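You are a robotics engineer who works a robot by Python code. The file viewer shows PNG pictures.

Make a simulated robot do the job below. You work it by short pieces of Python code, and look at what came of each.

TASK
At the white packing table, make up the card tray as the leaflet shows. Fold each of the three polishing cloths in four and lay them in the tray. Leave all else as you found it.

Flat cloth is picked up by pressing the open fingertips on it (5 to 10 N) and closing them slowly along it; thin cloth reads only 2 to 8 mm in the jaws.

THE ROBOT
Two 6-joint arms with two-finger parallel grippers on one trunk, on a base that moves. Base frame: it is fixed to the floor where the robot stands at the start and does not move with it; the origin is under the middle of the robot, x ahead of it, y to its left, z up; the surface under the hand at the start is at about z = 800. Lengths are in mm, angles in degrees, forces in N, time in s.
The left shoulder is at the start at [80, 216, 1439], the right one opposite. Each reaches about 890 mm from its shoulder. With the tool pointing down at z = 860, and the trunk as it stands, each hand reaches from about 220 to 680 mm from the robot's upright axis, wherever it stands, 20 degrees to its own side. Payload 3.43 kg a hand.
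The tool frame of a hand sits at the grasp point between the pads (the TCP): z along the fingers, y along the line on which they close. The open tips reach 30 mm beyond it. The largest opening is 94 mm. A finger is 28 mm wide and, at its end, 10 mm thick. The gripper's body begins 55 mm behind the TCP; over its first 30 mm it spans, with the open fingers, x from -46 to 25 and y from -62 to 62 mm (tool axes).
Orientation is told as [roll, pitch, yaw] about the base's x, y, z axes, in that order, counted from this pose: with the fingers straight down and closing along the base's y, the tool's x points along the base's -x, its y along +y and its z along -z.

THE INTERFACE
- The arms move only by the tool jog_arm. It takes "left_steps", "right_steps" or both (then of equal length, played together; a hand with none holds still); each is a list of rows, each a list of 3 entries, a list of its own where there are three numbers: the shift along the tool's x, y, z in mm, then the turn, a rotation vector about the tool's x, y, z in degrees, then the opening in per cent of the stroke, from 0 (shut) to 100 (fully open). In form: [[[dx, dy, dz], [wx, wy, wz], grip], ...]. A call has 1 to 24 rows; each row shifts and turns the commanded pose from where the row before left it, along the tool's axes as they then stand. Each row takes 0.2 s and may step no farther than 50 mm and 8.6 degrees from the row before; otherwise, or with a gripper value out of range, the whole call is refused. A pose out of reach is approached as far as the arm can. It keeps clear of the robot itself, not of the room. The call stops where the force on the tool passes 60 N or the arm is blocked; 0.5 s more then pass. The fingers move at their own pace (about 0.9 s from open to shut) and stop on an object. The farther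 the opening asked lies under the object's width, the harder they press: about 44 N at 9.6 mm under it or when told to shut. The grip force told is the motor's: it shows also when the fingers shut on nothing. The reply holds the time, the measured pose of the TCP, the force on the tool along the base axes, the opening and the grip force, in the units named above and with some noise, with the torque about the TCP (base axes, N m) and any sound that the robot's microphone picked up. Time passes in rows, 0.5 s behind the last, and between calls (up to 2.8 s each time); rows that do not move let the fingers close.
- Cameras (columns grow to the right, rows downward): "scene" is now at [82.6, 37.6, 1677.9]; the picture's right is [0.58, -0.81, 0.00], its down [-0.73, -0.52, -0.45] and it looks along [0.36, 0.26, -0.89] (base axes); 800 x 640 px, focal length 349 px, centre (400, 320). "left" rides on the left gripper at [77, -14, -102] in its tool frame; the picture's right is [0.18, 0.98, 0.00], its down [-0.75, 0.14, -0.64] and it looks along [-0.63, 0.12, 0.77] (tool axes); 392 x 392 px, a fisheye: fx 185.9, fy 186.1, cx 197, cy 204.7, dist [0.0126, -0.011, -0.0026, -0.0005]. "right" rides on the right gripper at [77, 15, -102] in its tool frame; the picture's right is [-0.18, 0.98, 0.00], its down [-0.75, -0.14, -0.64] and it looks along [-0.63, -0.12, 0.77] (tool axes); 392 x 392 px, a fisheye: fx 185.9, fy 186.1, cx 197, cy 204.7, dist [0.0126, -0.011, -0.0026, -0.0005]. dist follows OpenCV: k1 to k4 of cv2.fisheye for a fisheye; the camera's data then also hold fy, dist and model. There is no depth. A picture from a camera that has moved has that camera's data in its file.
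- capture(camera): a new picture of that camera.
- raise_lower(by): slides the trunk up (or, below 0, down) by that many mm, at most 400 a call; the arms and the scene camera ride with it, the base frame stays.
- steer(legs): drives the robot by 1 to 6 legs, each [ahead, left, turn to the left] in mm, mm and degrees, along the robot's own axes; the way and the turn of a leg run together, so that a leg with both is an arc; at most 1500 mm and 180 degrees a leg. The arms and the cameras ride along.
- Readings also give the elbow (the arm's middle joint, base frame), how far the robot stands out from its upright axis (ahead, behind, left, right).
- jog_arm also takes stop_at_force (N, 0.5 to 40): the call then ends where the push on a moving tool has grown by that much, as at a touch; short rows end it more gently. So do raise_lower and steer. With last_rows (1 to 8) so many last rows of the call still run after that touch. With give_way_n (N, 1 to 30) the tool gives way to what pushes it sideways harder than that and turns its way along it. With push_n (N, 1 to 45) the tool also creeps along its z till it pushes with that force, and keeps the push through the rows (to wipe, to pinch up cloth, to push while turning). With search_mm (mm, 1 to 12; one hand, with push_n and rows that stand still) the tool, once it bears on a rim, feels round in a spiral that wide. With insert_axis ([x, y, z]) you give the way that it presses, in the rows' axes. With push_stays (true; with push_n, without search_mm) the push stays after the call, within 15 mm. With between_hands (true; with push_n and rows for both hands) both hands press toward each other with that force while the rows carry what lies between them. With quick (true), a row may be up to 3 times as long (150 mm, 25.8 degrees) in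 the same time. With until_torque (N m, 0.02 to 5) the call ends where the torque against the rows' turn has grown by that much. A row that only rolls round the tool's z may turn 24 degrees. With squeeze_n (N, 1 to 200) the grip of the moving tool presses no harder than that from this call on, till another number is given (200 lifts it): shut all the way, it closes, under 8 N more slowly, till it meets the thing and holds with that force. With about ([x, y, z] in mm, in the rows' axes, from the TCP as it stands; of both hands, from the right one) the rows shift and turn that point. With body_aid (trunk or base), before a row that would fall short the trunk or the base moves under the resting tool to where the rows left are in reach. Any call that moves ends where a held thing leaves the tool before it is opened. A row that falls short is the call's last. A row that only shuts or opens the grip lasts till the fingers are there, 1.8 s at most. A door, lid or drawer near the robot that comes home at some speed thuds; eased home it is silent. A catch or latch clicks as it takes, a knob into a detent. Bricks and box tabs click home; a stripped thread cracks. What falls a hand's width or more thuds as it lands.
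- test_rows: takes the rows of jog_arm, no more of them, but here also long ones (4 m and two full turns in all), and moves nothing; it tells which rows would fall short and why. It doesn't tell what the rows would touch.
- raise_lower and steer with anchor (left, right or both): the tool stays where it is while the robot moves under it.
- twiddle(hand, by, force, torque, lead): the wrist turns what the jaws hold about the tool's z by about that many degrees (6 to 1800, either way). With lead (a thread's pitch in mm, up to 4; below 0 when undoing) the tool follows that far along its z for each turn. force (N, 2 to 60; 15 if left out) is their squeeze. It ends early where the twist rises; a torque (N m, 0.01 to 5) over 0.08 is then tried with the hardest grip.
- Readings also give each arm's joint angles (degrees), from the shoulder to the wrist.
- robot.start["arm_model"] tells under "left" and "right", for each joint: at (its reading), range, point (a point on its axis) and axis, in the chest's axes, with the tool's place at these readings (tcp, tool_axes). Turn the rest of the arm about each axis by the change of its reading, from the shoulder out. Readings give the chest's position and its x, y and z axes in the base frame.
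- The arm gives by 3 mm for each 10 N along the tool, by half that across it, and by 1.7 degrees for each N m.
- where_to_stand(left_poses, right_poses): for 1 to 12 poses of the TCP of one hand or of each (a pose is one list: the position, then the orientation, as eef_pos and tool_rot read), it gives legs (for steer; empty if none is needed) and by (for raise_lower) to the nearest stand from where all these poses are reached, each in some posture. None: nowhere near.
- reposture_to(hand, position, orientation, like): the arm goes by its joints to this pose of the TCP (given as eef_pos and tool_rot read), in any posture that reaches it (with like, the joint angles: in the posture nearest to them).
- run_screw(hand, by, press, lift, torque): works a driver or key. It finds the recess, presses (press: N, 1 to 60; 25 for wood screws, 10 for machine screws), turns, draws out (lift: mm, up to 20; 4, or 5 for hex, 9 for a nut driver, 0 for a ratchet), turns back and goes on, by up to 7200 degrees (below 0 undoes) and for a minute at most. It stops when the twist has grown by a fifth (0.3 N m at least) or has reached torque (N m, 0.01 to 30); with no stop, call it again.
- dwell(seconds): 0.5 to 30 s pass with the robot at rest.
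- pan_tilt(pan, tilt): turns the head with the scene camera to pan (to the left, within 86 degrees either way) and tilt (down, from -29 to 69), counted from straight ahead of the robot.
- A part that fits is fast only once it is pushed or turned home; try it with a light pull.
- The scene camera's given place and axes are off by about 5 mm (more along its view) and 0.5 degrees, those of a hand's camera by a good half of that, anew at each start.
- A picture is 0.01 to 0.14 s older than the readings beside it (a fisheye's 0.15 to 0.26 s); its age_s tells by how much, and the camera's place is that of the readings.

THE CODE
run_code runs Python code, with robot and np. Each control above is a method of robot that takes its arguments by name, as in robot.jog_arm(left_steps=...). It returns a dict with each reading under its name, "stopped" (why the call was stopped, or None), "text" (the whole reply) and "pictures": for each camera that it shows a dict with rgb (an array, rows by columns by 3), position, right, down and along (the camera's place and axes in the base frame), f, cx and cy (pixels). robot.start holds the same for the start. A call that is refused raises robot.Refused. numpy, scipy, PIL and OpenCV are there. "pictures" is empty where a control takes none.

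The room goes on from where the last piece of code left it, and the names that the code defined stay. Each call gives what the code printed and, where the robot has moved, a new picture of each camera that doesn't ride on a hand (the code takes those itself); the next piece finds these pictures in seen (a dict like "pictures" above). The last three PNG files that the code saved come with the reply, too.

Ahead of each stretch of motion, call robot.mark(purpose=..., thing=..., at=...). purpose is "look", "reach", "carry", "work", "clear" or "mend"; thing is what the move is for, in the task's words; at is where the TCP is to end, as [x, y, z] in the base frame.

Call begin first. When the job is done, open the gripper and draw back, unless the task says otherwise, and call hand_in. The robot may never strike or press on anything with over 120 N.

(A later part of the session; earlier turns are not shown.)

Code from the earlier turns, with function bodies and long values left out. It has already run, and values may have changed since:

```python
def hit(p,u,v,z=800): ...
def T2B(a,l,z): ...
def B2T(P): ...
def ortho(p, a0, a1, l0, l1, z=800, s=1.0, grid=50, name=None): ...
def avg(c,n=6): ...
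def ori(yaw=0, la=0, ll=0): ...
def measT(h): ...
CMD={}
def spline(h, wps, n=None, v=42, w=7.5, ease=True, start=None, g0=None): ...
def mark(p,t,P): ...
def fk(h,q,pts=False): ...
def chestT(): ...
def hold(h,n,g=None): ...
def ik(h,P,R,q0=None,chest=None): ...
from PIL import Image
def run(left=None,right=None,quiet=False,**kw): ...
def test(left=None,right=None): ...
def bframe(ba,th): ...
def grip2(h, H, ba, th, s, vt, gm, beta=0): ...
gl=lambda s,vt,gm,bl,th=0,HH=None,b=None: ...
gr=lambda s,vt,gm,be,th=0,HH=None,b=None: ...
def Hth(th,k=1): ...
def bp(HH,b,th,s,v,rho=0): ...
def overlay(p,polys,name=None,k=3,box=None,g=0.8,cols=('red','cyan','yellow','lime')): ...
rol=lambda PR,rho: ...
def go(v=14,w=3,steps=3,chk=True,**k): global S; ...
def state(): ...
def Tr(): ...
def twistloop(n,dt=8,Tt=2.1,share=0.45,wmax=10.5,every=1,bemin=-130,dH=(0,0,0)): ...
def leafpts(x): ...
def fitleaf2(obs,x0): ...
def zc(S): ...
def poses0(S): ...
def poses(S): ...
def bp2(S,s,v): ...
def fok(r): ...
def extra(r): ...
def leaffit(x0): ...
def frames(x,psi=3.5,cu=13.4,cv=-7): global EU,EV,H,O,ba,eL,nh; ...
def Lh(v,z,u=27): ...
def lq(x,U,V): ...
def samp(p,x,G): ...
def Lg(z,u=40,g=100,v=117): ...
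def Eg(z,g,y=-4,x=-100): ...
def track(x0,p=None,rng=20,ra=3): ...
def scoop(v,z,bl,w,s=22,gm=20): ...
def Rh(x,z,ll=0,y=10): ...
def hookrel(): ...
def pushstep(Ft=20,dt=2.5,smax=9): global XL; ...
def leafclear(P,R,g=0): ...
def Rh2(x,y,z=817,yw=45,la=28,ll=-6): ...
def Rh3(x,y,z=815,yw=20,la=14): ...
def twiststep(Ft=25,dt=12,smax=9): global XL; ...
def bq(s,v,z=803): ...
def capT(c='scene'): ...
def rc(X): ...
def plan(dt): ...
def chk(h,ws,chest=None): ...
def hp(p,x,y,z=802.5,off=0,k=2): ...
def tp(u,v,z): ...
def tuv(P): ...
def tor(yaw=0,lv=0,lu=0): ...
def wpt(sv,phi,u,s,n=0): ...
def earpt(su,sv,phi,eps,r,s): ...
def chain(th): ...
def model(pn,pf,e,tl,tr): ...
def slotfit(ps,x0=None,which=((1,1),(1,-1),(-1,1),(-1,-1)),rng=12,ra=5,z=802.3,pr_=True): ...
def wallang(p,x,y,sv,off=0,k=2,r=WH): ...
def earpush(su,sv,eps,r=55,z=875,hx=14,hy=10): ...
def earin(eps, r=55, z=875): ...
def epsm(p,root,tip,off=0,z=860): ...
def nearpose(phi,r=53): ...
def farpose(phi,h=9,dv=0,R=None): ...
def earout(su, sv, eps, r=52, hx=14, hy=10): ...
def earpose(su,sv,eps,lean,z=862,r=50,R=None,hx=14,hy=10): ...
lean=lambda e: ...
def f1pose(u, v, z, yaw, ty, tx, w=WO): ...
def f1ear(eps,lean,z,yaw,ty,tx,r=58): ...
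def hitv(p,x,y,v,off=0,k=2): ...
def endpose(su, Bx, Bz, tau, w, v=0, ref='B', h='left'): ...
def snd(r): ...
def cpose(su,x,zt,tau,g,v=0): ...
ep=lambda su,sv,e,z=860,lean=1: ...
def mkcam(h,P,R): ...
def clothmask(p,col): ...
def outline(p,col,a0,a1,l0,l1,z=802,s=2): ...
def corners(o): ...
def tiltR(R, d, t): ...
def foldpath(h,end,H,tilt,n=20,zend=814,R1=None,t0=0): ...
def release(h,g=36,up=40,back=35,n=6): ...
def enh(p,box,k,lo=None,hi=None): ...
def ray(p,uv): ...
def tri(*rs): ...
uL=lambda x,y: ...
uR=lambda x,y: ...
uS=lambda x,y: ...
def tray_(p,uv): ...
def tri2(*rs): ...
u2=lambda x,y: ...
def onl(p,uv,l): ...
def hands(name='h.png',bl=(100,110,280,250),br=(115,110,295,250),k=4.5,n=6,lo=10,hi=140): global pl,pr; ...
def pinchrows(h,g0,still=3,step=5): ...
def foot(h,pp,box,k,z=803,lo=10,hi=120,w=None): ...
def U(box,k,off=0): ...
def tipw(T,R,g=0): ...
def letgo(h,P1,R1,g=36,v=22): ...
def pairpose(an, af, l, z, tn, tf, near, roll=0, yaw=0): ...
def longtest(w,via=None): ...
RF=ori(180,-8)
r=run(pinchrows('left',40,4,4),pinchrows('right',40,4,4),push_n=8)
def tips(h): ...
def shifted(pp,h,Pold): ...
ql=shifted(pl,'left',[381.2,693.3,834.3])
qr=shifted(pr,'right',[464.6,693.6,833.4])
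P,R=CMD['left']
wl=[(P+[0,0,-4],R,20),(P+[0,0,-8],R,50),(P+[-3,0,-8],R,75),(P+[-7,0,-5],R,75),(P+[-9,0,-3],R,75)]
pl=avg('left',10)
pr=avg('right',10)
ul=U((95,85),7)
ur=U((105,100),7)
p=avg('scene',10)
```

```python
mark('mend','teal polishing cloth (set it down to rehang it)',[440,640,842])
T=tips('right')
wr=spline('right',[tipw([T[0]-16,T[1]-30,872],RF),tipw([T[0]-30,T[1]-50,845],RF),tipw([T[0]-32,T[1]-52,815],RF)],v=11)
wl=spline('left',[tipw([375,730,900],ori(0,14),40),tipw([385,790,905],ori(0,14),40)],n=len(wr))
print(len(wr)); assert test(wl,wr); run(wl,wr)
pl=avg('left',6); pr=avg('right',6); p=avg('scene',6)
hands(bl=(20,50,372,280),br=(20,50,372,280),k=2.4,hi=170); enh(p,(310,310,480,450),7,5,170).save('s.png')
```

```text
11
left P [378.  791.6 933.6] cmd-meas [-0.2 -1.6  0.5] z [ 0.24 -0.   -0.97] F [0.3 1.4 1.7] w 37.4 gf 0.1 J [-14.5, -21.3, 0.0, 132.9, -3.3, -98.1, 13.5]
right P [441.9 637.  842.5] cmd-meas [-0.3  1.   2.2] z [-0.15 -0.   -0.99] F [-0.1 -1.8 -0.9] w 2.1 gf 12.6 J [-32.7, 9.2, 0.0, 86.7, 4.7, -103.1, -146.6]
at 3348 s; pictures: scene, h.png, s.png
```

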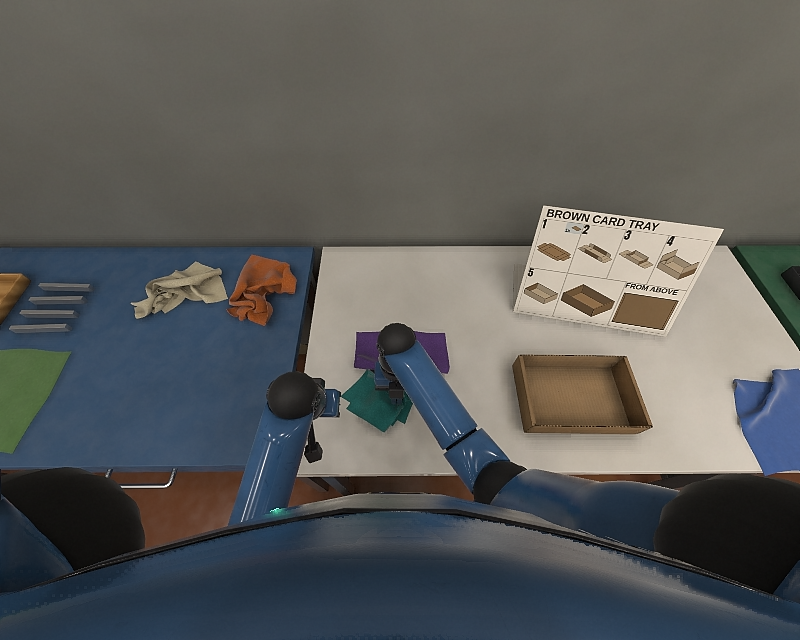

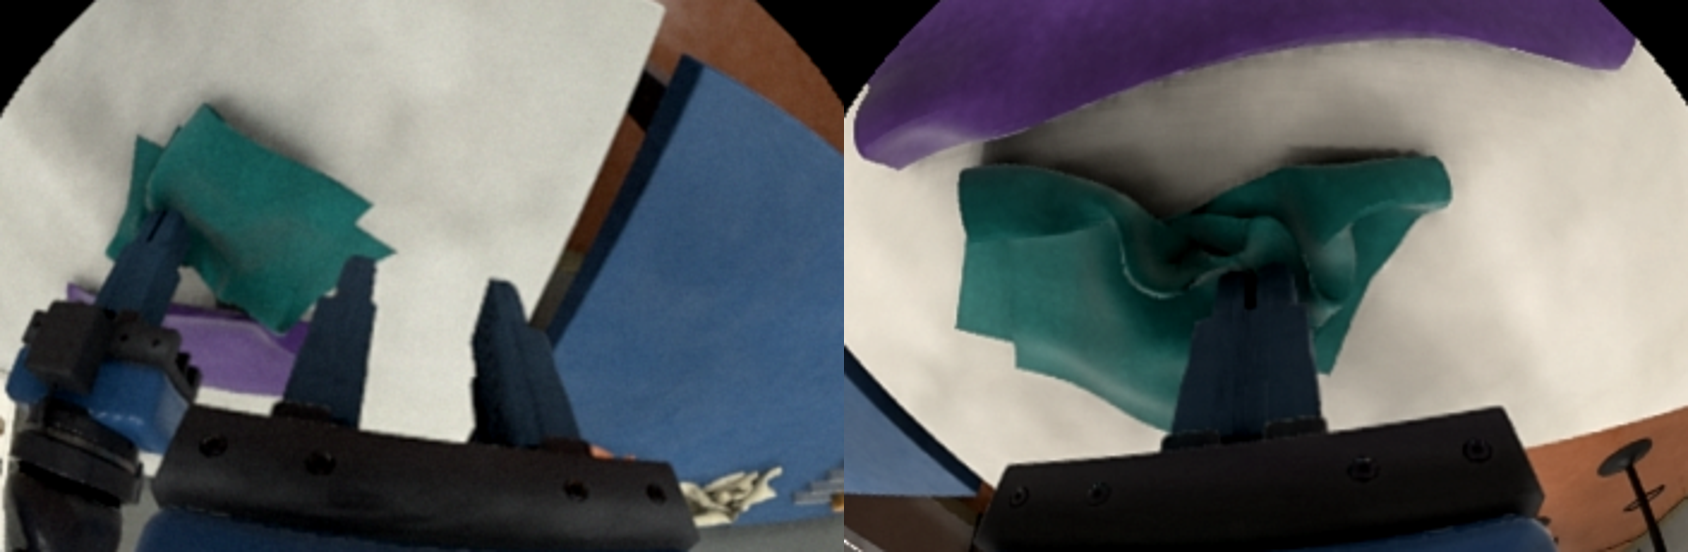

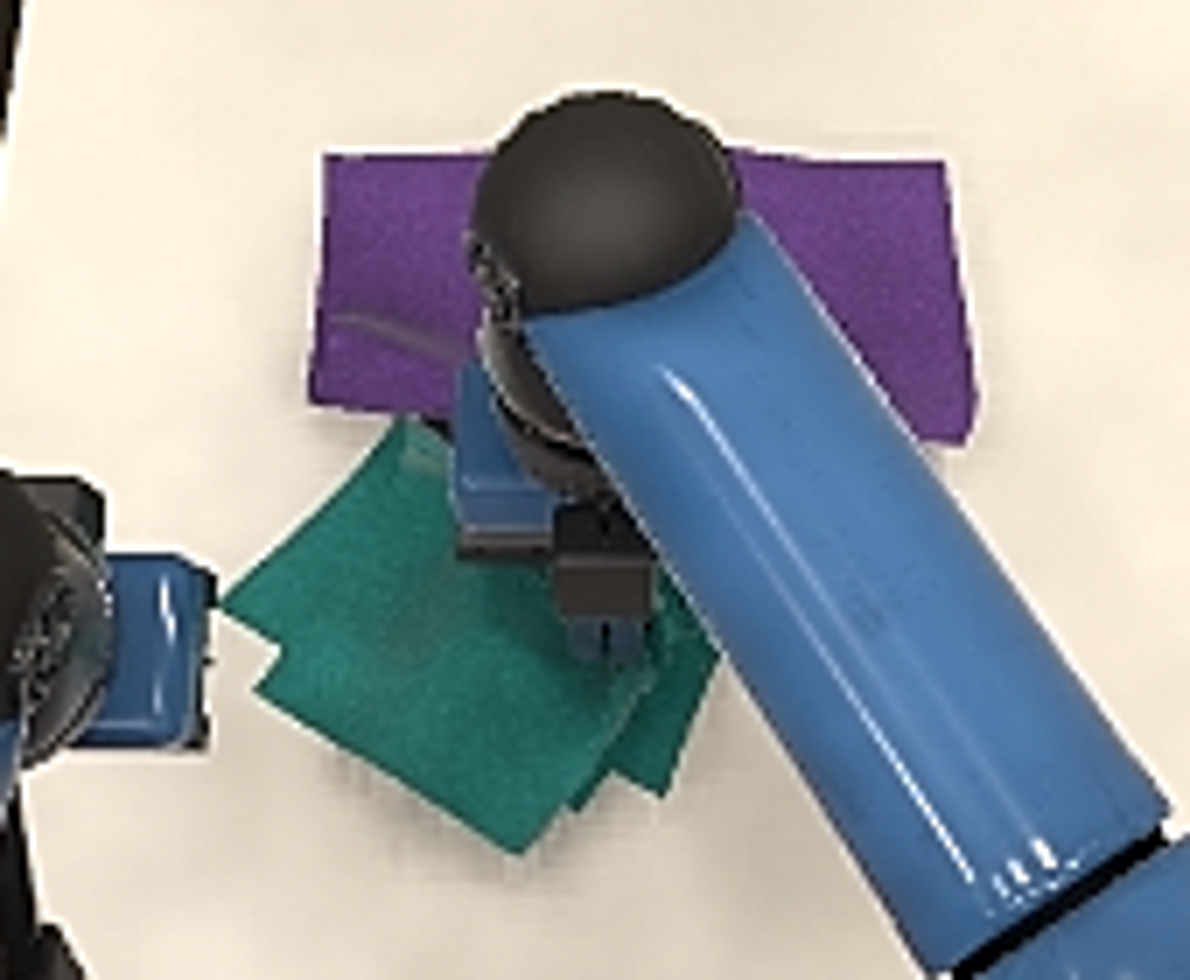

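```python
pl=avg('left',12); pr=avg('right',12)
enh(pl,(55,80,195,205),8,5,140).save('h.png'); enh(pr,(55,95,285,235),6.5,5,140).save('o.png')
I=ortho(pr,340,560,540,820,z=808,s=4,grid=25); Image.fromarray((np.clip(np.array(I)/140.,0,1)*255).astype(np.uint8)).save('s.png')
```

```text
at 3348 s; pictures: h.png, o.png, s.png
```

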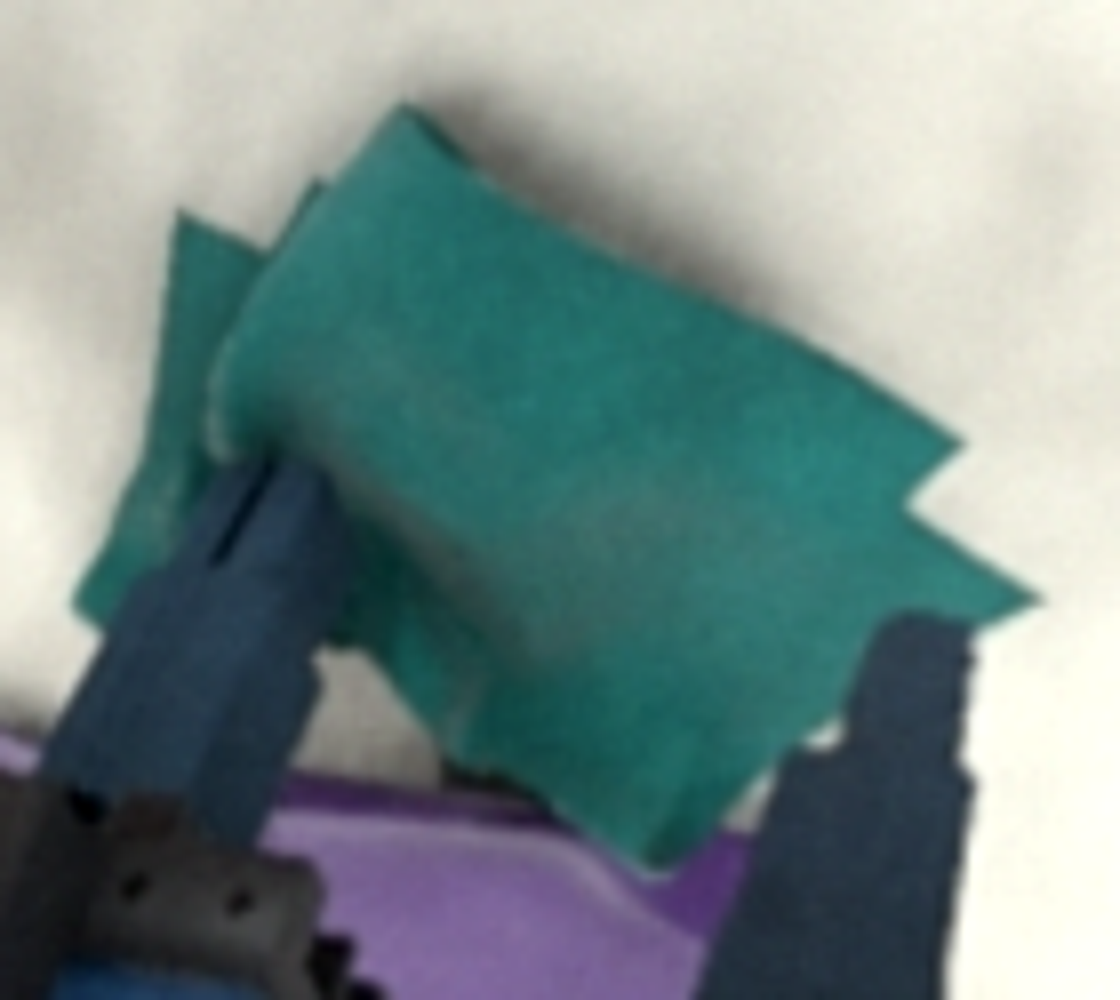

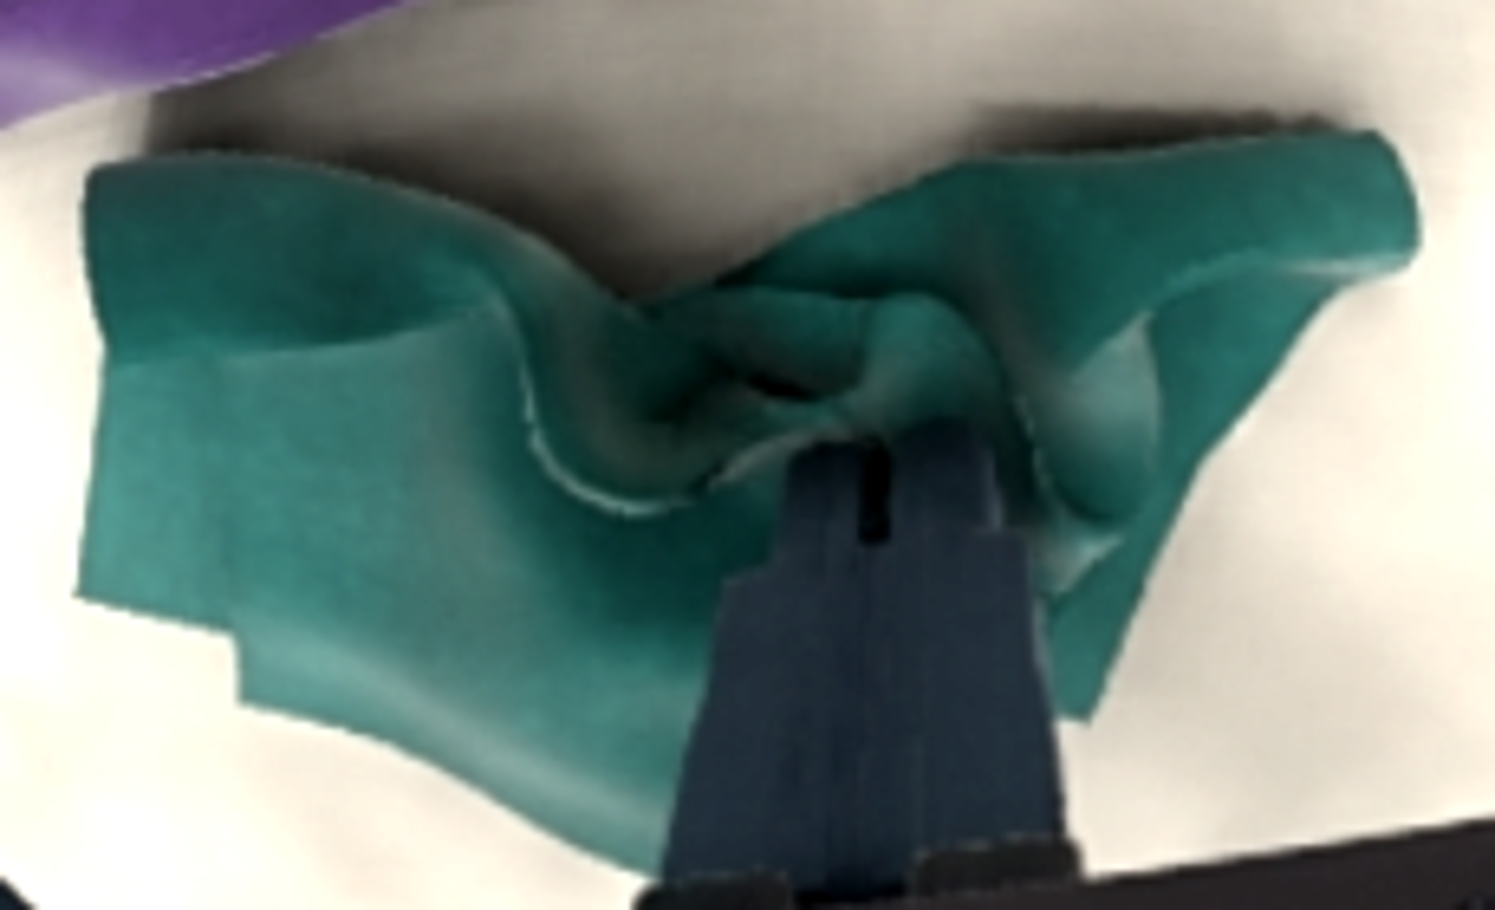

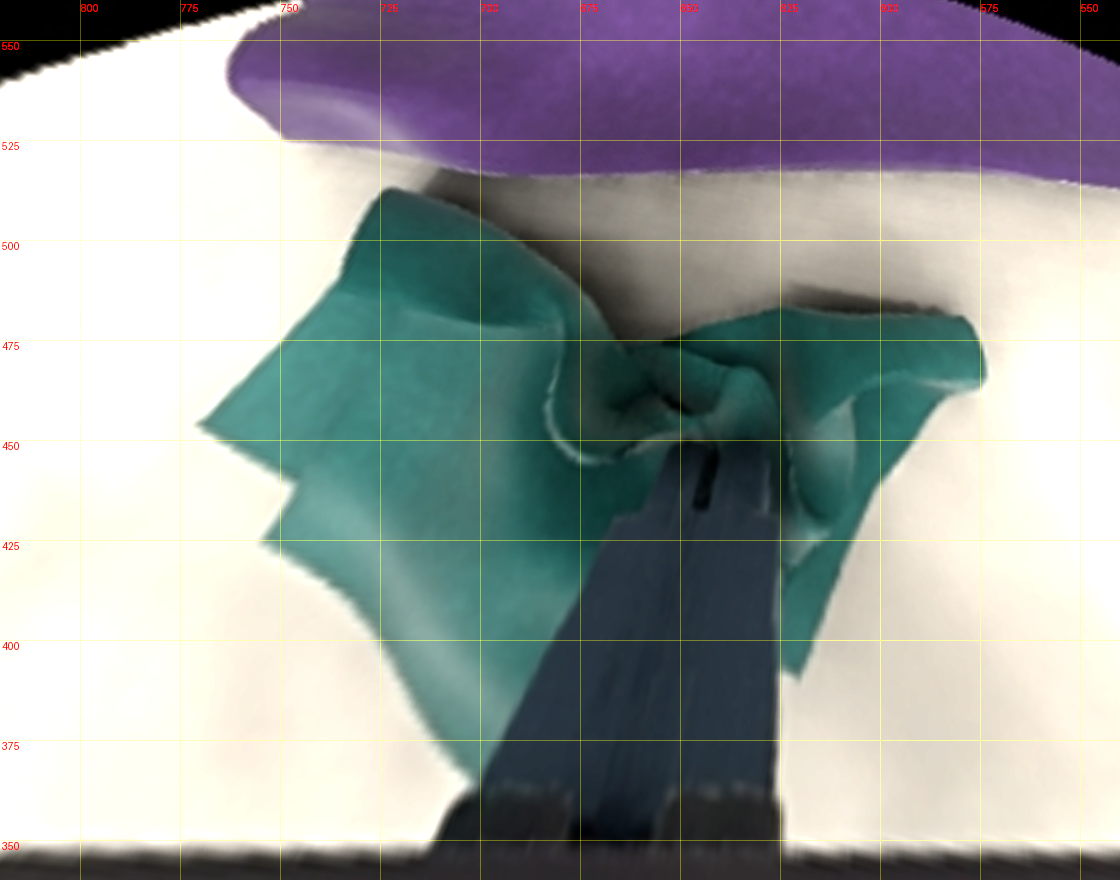

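```python
mark('clear','teal polishing cloth',[470,637,900])
wr,_=letgo('right',None,None)
RN=ori(0,14); RF=ori(180,-7)
w2=spline('right',[tipw([470,635,868],RF,40),tipw([560,630,858],RF,40),tipw([612,629,830],RF,40)],start=wr[-1][:2],g0=40,v=28)
wl=hold('left',len(wr)+2)+spline('left',[tipw([470,740,885],RN,40),tipw([525,665,862],RN,40),tipw([536,630,850],RN,40)],n=len(w2)+2)
wr=wr+w2; wr+=[wr[-1]]*(len(wl)-len(wr))
print(len(wl),chk('right',wr)[-1],chk('left',wl)[-1]); assert test(wl,wr)
run(wl[:5],wr[:5],quiet=True) if False else None
mark('reach','purple polishing cloth',[615,629,860]); run(wl,wr)
pl=avg('left',10); pr=avg('right',10)
def ortho2(a0,a1,l0,l1,z=803,s=2.8,hi=150,name='o.png'):
    A=ortho(pl,a0,a1,l0,l1,z=z,s=s,grid=25); B=ortho(pr,a0,a1,l0,l1,z=z,s=s,grid=25)
    I=Image.new('RGB',(A.width+B.width,A.height)); I.paste(A,(0,0)); I.paste(B,(A.width,0)); Image.fromarray((np.clip(np.array(I)/hi,0,1)*255).astype(np.uint8)).save(name)
ortho2(480,670,480,780)
enh(pr,(60,100,330,230),6,5,150).save('h.png')
```

```text
18 [ -23.   37.   46.    3.  -90. -158.    0.] [-31.  10.  92.  -7. -90.  30.   0.]
TEST ['left hand would fall short: row 17, 18 (row 17: the arm would meet the other arm; short by 5.0 mm and 0.0 degrees; no clear posture reaches the last pose from here; it does with the base -71.0 mm ahead and -71.0 to the left; with body_aid the robot looks for a place from which the rows are in reach)']
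Traceback (most recent call last):
  File "code275", line 7, in <module>
    print(len(wl),chk('right',wr)[-1],chk('left',wl)[-1]); assert test(wl,wr)
                                                                  ~~~~^^^^^^^
AssertionError
at 3348 s; pictures: scene
```

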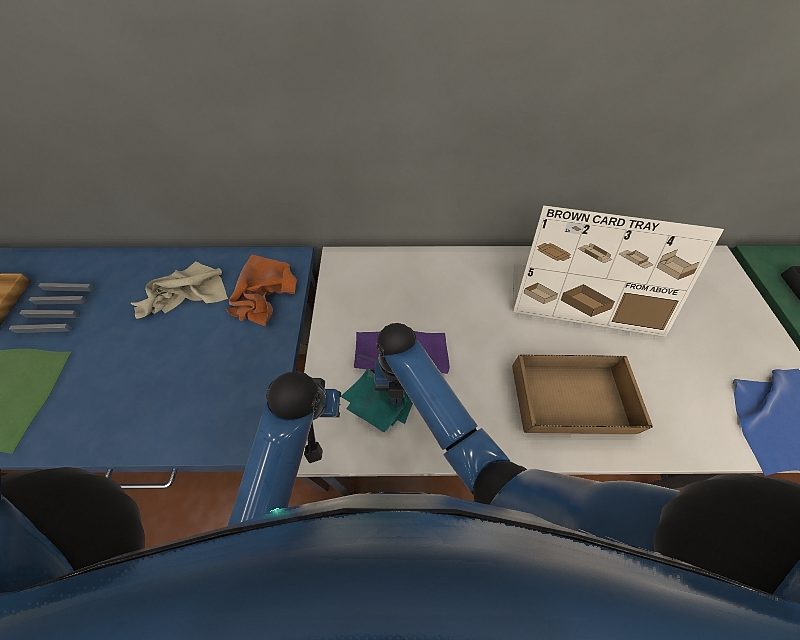

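```python
for an,af,l,z,tn,tf in((540,620,629,805,14,7),(540,620,629,805,14,10),(540,620,629,805,18,7),(540,620,629,805,18,10),(540,620,629,805,22,7),(540,620,629,805,22,10),(540,620,650,880,18,8),(410,490,600,808,18,8),(410,490,600,808,22,8),(410,490,700,808,18,8),(410,490,760,808,18,8)):
    w=pairpose(an,af,l,z,tn,tf,'left'); via={h:(w[h][0]+[0,60 if h=='left' else -40,30],w[h][1],38) for h in w}
    print(an,af,l,z,tn,tf,[e[:120] for e in longtest(w,via)])
```

```text
540 620 629 805 14 7 ['every row is in reach']
540 620 629 805 14 10 ['right hand would fall short: row 2 (row 2: the arm is stretched; short by 5.0 mm and 0.0 degrees; the last pose is in re']
540 620 629 805 18 7 ['every row is in reach']
540 620 629 805 18 10 ['right hand would fall short: row 2 (row 2: the arm is stretched; short by 5.0 mm and 0.0 degrees; the last pose is in re']
540 620 629 805 22 7 ['every row is in reach']
540 620 629 805 22 10 ['right hand would fall short: row 2 (row 2: the arm is stretched; short by 5.0 mm and 0.0 degrees; the last pose is in re']
540 620 650 880 18 8 ['every row is in reach']
410 490 600 808 18 8 ['every row is in reach']
410 490 600 808 22 8 ['every row is in reach']
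410 490 700 808 18 8 ['every row is in reach']
410 490 760 808 18 8 ['every row is in reach']
at 3348 s; pictures: scene
```

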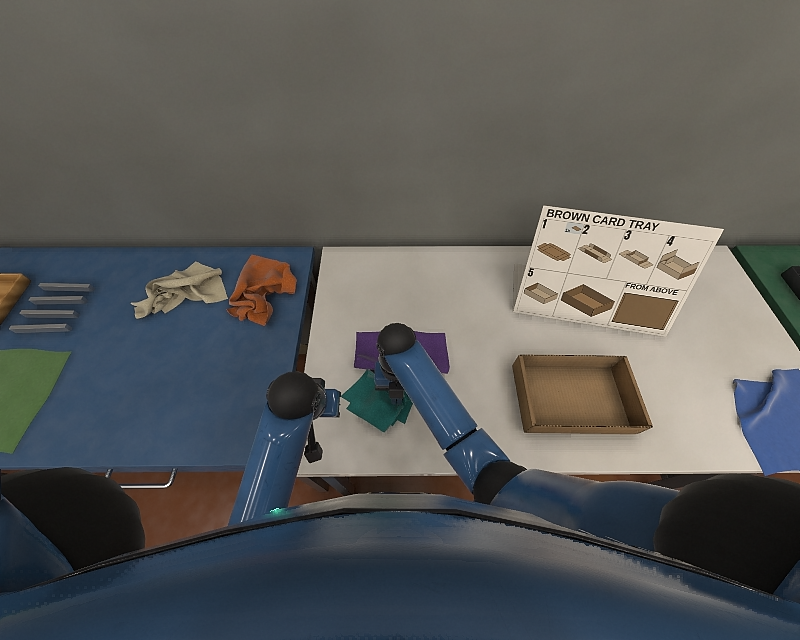

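```python
mark('clear','teal polishing cloth',[445,637,865])
wr,_=letgo('right',None,None)
RN=ori(0,18); RF=ori(180,-7)
w2=spline('right',[tipw([470,635,868],RF,40),tipw([560,630,858],RF,40),tipw([612,629,830],RF,40)],start=wr[-1][:2],g0=40,v=28)
wl=hold('left',len(wr)+2)+spline('left',[tipw([455,765,885],RN,40),tipw([515,715,858],RN,40)],n=len(w2)-2)
wr=wr+w2
assert test(wl,wr)
mark('reach','purple polishing cloth',[615,629,860]); run(wl,wr)
pl=avg('left',10); pr=avg('right',10)
def ortho2(a0,a1,l0,l1,z=803,s=2.8,hi=150,name='o.png'):
    A=ortho(pl,a0,a1,l0,l1,z=z,s=s,grid=25); B=ortho(pr,a0,a1,l0,l1,z=z,s=s,grid=25)
    I=Image.new('RGB',(A.width+B.width,A.height)); I.paste(A,(0,0)); I.paste(B,(A.width,0)); Image.fromarray((np.clip(np.array(I)/hi,0,1)*255).astype(np.uint8)).save(name)
ortho2(440,670,480,780)
enh(pr,(60,100,330,230),6,5,150).save('h.png')
```

```text
left P [506.  716.1 886.7] cmd-meas [-0.3 -1.1 -0.2] z [ 0.3  -0.   -0.95] F [1.2 1.8 1. ] w 37.4 gf 0.0 J [-21.9, -1.4, 0.0, 105.9, -6.5, -88.1, 21.1]
right P [616.4 628.5 856.1] cmd-meas [-0.7  0.5  3.7] z [-0.13  0.   -0.99] F [ 0.6 -0.5 -1. ] w 37.8 gf 0.0 J [-22.5, 38.0, 0.0, 44.3, 2.9, -89.2, -157.8]
at 3352 s; pictures: scene, o.png, h.png
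```

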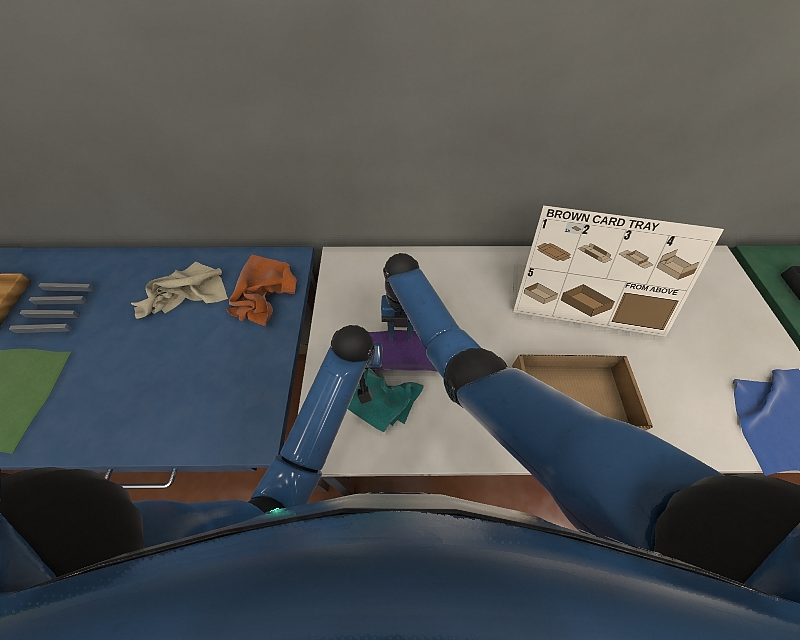

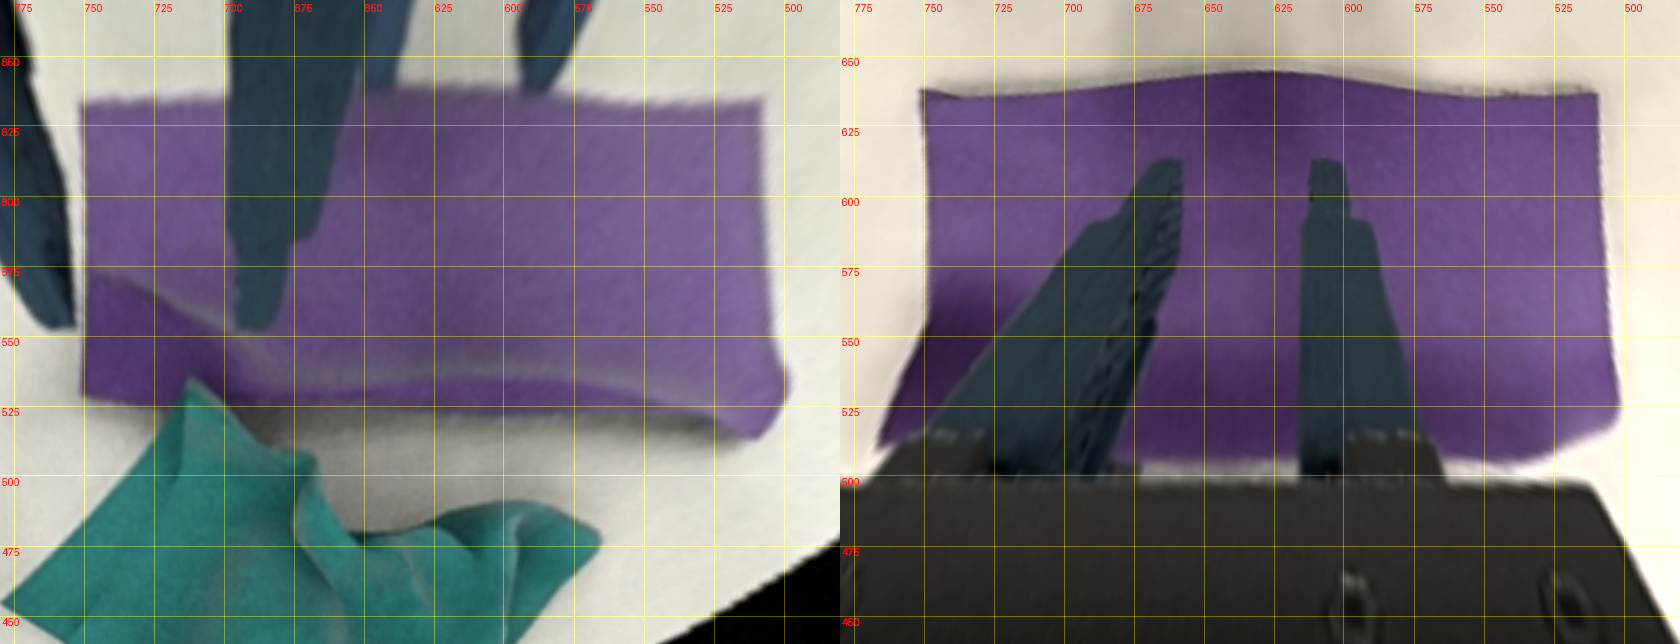

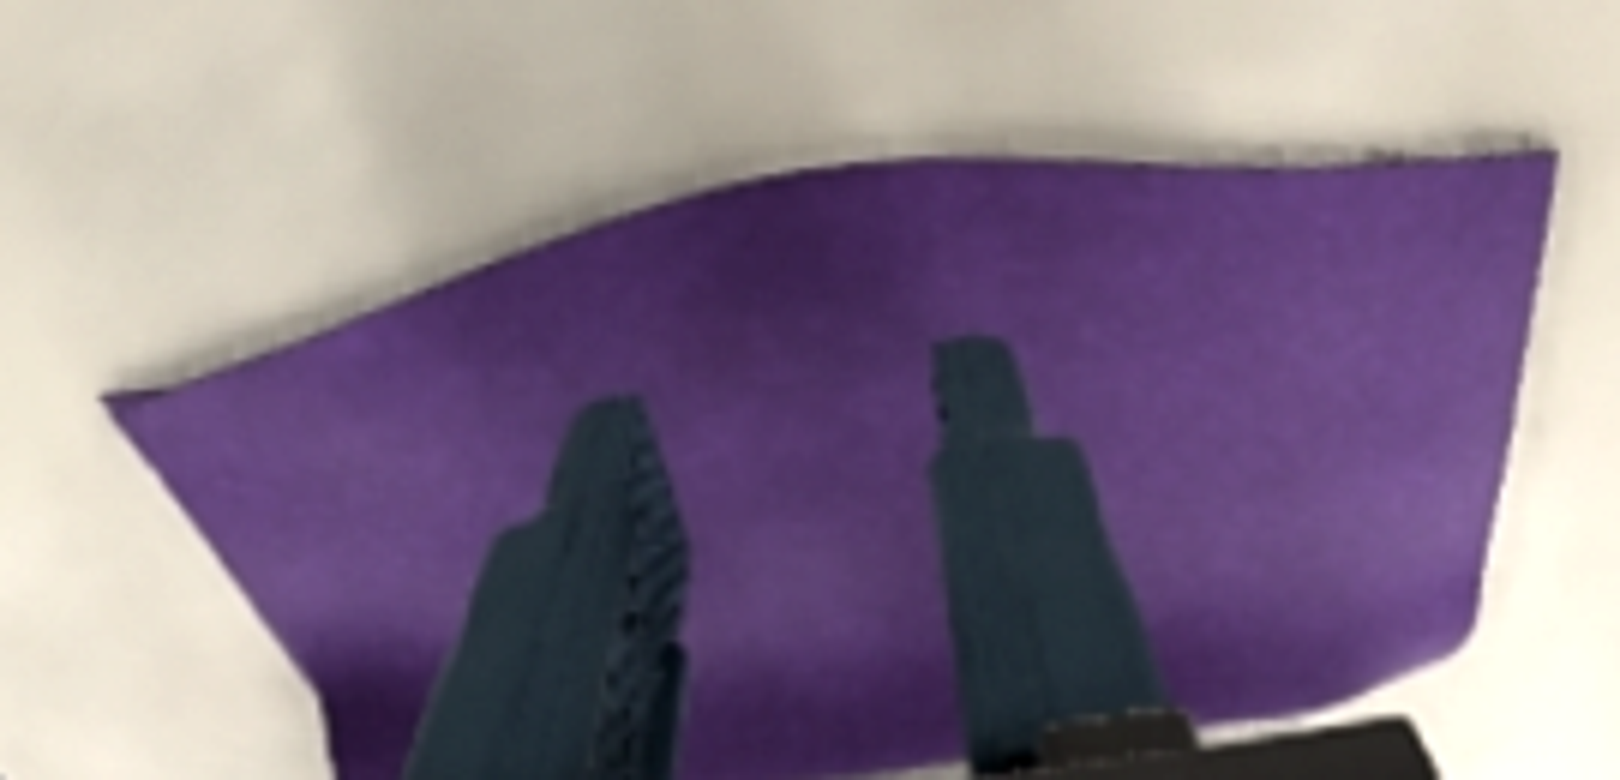

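```python
mark('work','purple polishing cloth (slide the top layer back to bare the under layer)',[603,630,834])
run(None,spline('right',[tipw([620,630.5,809.5],RF,40)],v=8))
P,R=CMD['right']
ws=hold('right',2)+[(P+[-d,0,0],R,40) for d in(3,7,11,15,18)]
r=run(None,ws,push_n=4)
pr=avg('right',10); enh(pr,(60,100,330,230),6,5,150).save('h.png'); pl=avg('left',4); ortho2(480,670,480,780)
```

```text
right P [624.2 629.8 835.8] cmd-meas [-0.5  0.7  3.5] z [-0.13  0.   -0.99] F [ 0.1 -0.9 -0.1] w 37.8 gf 0.0 J [-22.3, 42.9, 0.0, 31.3, 2.9, -81.1, -158.4]
right P [606.  629.7 833.9] cmd-meas [0. 0. 0.] z [-0.13  0.   -0.99] F [ 1.3 -1.3  3.2] w 37.8 gf 0.0 J [-23.0, 36.8, 0.0, 42.4, 2.9, -85.7, -157.4]
at 3355 s; pictures: scene, h.png, o.png
```

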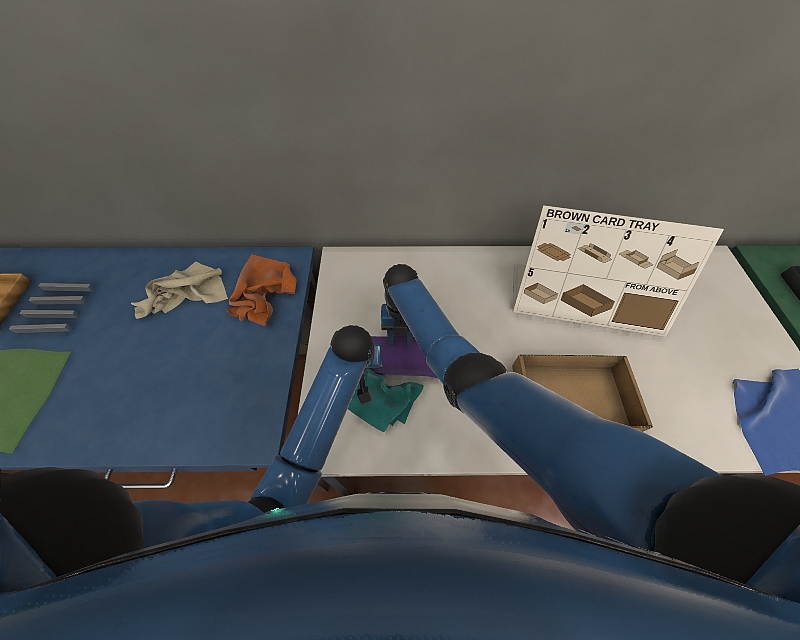

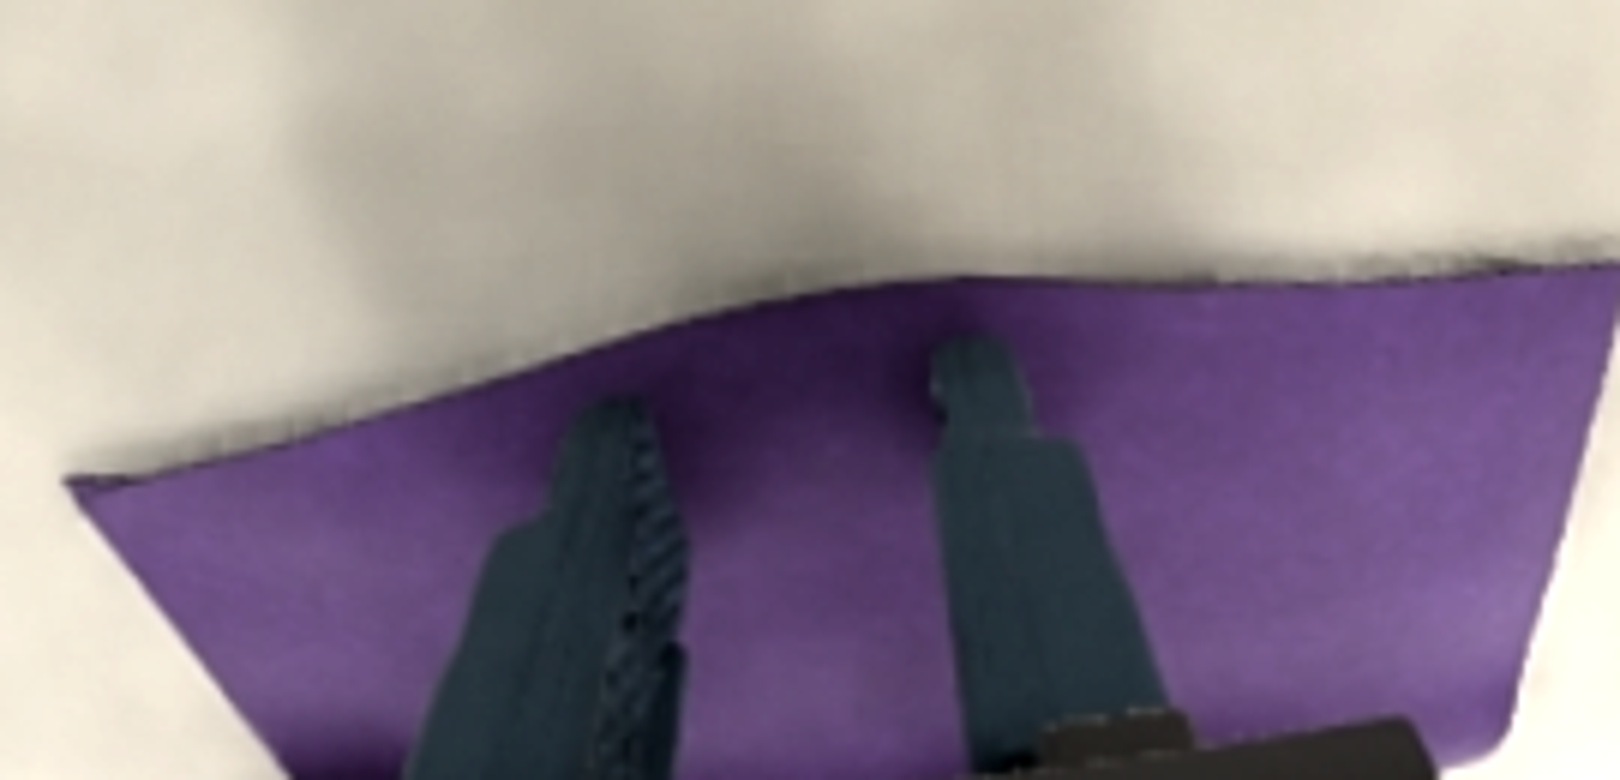

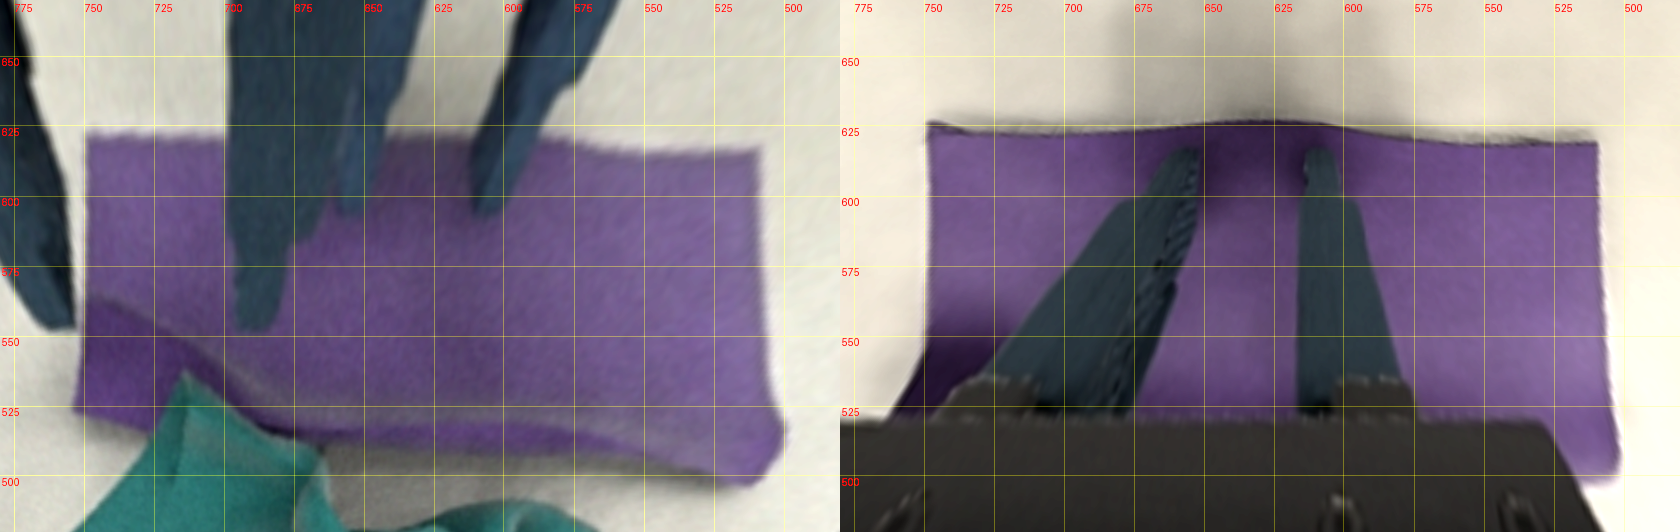

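```python
for an,af,tn,tf in((529,606,18,7),(529,606,16,8),(529,606,20,8)):
    w=pairpose(an,af,630,805,tn,tf,'left'); via={h:(w[h][0]+[0,30 if h=='left' else 0,20],w[h][1],70) for h in w}
    print(an,af,tn,tf,[e[:120] for e in longtest(w,via)])
mark('reach','purple polishing cloth',[520,630,836])
wr=spline('right',[tipw([603,630.5,813],RF,40),tipw([606,630.5,816],RF,72),tipw([606,630.5,816],RF,72),tipw([606,630.5,809.5],RF,72)],n=10)
wr=[(P_,R_,40 if i<2 else 72) for i,(P_,R_,g_) in enumerate(wr)]
wl=spline('left',[tipw([527,660,850],RN,72),tipw([529,631,835],RN,72),tipw([529,629,809.5],RN,72)],n=10)
assert test(wl,wr); run(wl,wr)
hands(bl=(50,90,340,250),br=(50,90,340,250),k=2.9,hi=150)
```

```text
529 606 18 7 ['every row is in reach']
529 606 16 8 ['every row is in reach']
529 606 20 8 ['every row is in reach']
TEST ['left hand would fall short: row 7, 8 (row 7: the arm would meet the other arm; short by 8.0 mm and 0.0 degrees; the last pose is in reach with the trunk moved by 50.0 mm; with body_aid the robot looks for a place from which the rows are in reach)']
Traceback (most recent call last):
  File "code279", line 8, in <module>
    assert test(wl,wr); run(wl,wr)
           ~~~~^^^^^^^
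AssertionError
at 3355 s; pictures: scene
```

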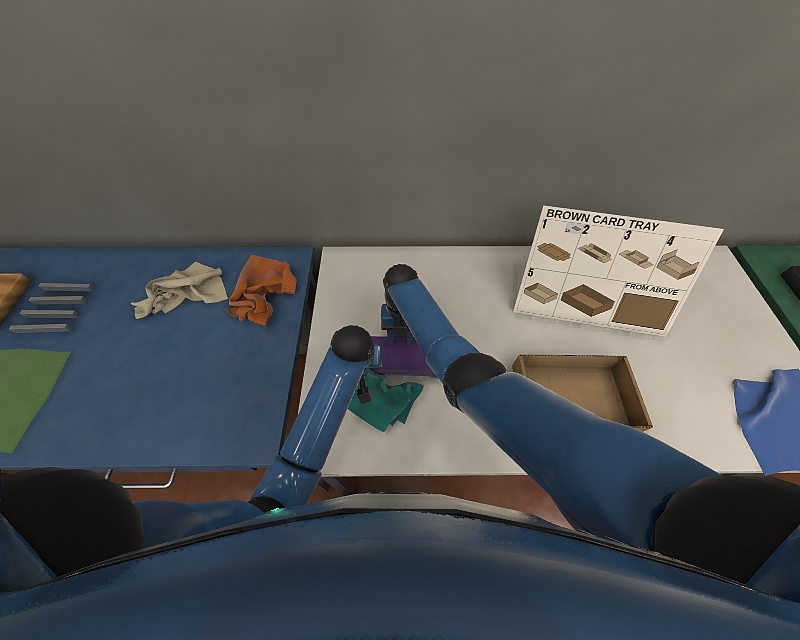

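```python
wr=spline('right',[tipw([604,630.5,825],RF,72),tipw([606,630.5,834],RF,72),tipw([606,630.5,809.5],RF,72)],n=11)
wr=[(P_,R_,40 if i<1 else 72) for i,(P_,R_,g_) in enumerate(wr)]
wl=spline('left',[tipw([527,662,848],ori(0,20),72),tipw([529,633,834],ori(0,20),72),tipw([529,629,809.5],RN,72)],n=11)
assert test(wl,wr); run(wl,wr)
hands(bl=(50,90,340,250),br=(50,90,340,250),k=2.9,hi=150)
```

```text
TEST ['left hand would fall short: row 9 (row 9: the arm would meet the other arm; short by 9.0 mm and 1.0 degrees; the last pose is in reach with the trunk moved by 50.0 mm; with body_aid the robot looks for a place from which the rows are in reach)', 'right hand would fall short: row 10 (row 10: the arm would meet the other arm; short by 4.0 mm and 0.0 degrees; another posture of the arm reaches the last pose; with body_aid the robot looks for a place from which the rows are in reach)']
Traceback (most recent call last):
  File "code280", line 4, in <module>
    assert test(wl,wr); run(wl,wr)
           ~~~~^^^^^^^
AssertionError
at 3355 s; pictures: scene
```

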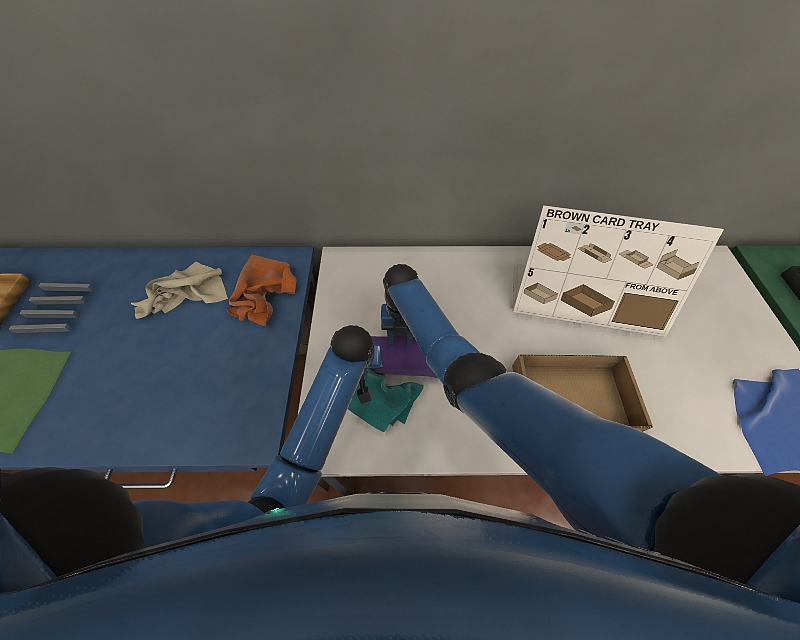

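```python
def segs(h,P,R,chest=None):
    q,v=ik(h,P,R,None,chest); C,CR=chestT()
    if chest is not None: C=np.array(chest,float)
    tcp,_,pts=fk(h,q,True); W=P-205*R[:,2]; E=C+CR@pts[3]
    return E,W,P-60*R[:,2],q,v
def sd(A,B,C,D):
    t=np.linspace(0,1,40)[:,None]; X=A+(B-A)*t; Y=C+(D-C)*t
    return np.linalg.norm(X[:,None]-Y[None],axis=2).min()
def clr(wL,wR,chest=None):
    EL_,WL,HL,ql,vl=segs('left',*wL[:2],chest); ER,WR,HR,qr,vr=segs('right',*wR[:2],chest)
    return np.array([sd(EL_,WL,ER,WR),sd(WL,HL,ER,WR),sd(EL_,WL,WR,HR),ql[5],qr[5],ql[6],qr[6],qr[3],vl+vr]).round()
for i in(6,7,8,9,10): print(i+1,clr(wl[i],wr[i]))
for a in((529,606,630,805,18,7),(529,606,630,805,16,8),(388,466,694,803,8,8),(388,466,694,803,4,4),(410,490,600,808,18,8),(410,488,460,808,14,8),(540,620,650,880,18,8),(529,606,630,830,26,7),(529,606,630,830,22,9)):
    w=pairpose(*a,'left'); print(a,clr(w['left'],w['right']))
```

```text
7 [  92.   92.  185.  -83.  -92.   32. -157.   50.    0.]
8 [  87.   87.  184.  -82.  -91.   33. -157.   49.    0.]
9 [  86.   86.  181.  -81.  -90.   33. -157.   47.    0.]
10 [  87.   87.  177.  -80.  -88.   34. -157.   44.    0.]
11 [  89.   89.  176.  -79.  -86.   34. -157.   42.    0.]
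(529, 606, 630, 805, 18, 7) [  92.   92.  176.  -78.  -85.   34. -157.   41.    0.]
(529, 606, 630, 805, 16, 8) [  90.   90.  172.  -80.  -85.   33. -158.   38.    0.]
(388, 466, 694, 803, 8, 8) [  87.   87.  142.  -89.  -97.   33. -143.   72.    0.]
(388, 466, 694, 803, 4, 4) [  69.   69.  111.  -93.  -95.   31. -142.   76.    0.]
(410, 490, 600, 808, 18, 8) [  81.   81.  182.  -84. -101.   49. -155.   80.    0.]
(410, 488, 460, 808, 14, 8) [  21.   21.  165.  -85. -104.   60. -173.   89.    1.]
(540, 620, 650, 880, 18, 8) [  81.   81.  182.  -91.  -98.   28. -156.   50.    0.]
(529, 606, 630, 830, 26, 7) [ 102.  102.  204.  -76.  -91.   37. -157.   49.    0.]
(529, 606, 630, 830, 22, 9) [  97.   97.  197.  -79.  -91.   35. -158.   45.    0.]
at 3355 s; pictures: none, as the robot has not moved
```

```python
RN=ori(0,22)
wr=spline('right',[tipw([604,630.5,814],RF,72),tipw([606,630.5,817],RF,72),tipw([606,630.5,809.5],RF,72)],n=11)
wr=[(P_,R_,40 if i<2 else 72) for i,(P_,R_,g_) in enumerate(wr)]
wl=spline('left',[tipw([527,662,848],ori(0,24),72),tipw([529,633,836],ori(0,25),72),tipw([528,629,811],RN,72)],n=11)
print([clr(a,b)[0] for a,b in zip(wl,wr)][5:])
assert test(wl,wr); run(wl,wr)
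hands(bl=(50,90,340,250),br=(50,90,340,250),k=2.9,hi=150)
```

```text
[np.float64(108.0), np.float64(100.0), np.float64(96.0), np.float64(96.0), np.float64(97.0), np.float64(100.0)]
left P [516.6 630.1 837.8] cmd-meas [ 0.2 -1.1  1. ] z [ 0.37  0.   -0.93] F [1.3 1.6 3.1] w 67.5 gf 0.0 J [-34.3, 4.1, 0.0, 89.9, -12.8, -76.0, 35.7]
right P [609.3 630.5 837.5] cmd-meas [0.4 0.  1.8] z [-0.13  0.   -0.99] F [ 0.3 -0.6  0.6] w 67.9 gf 0.0 J [-23.0, 37.5, 0.0, 41.8, 2.9, -86.0, -157.5]
at 3358 s; pictures: scene, h.png
```

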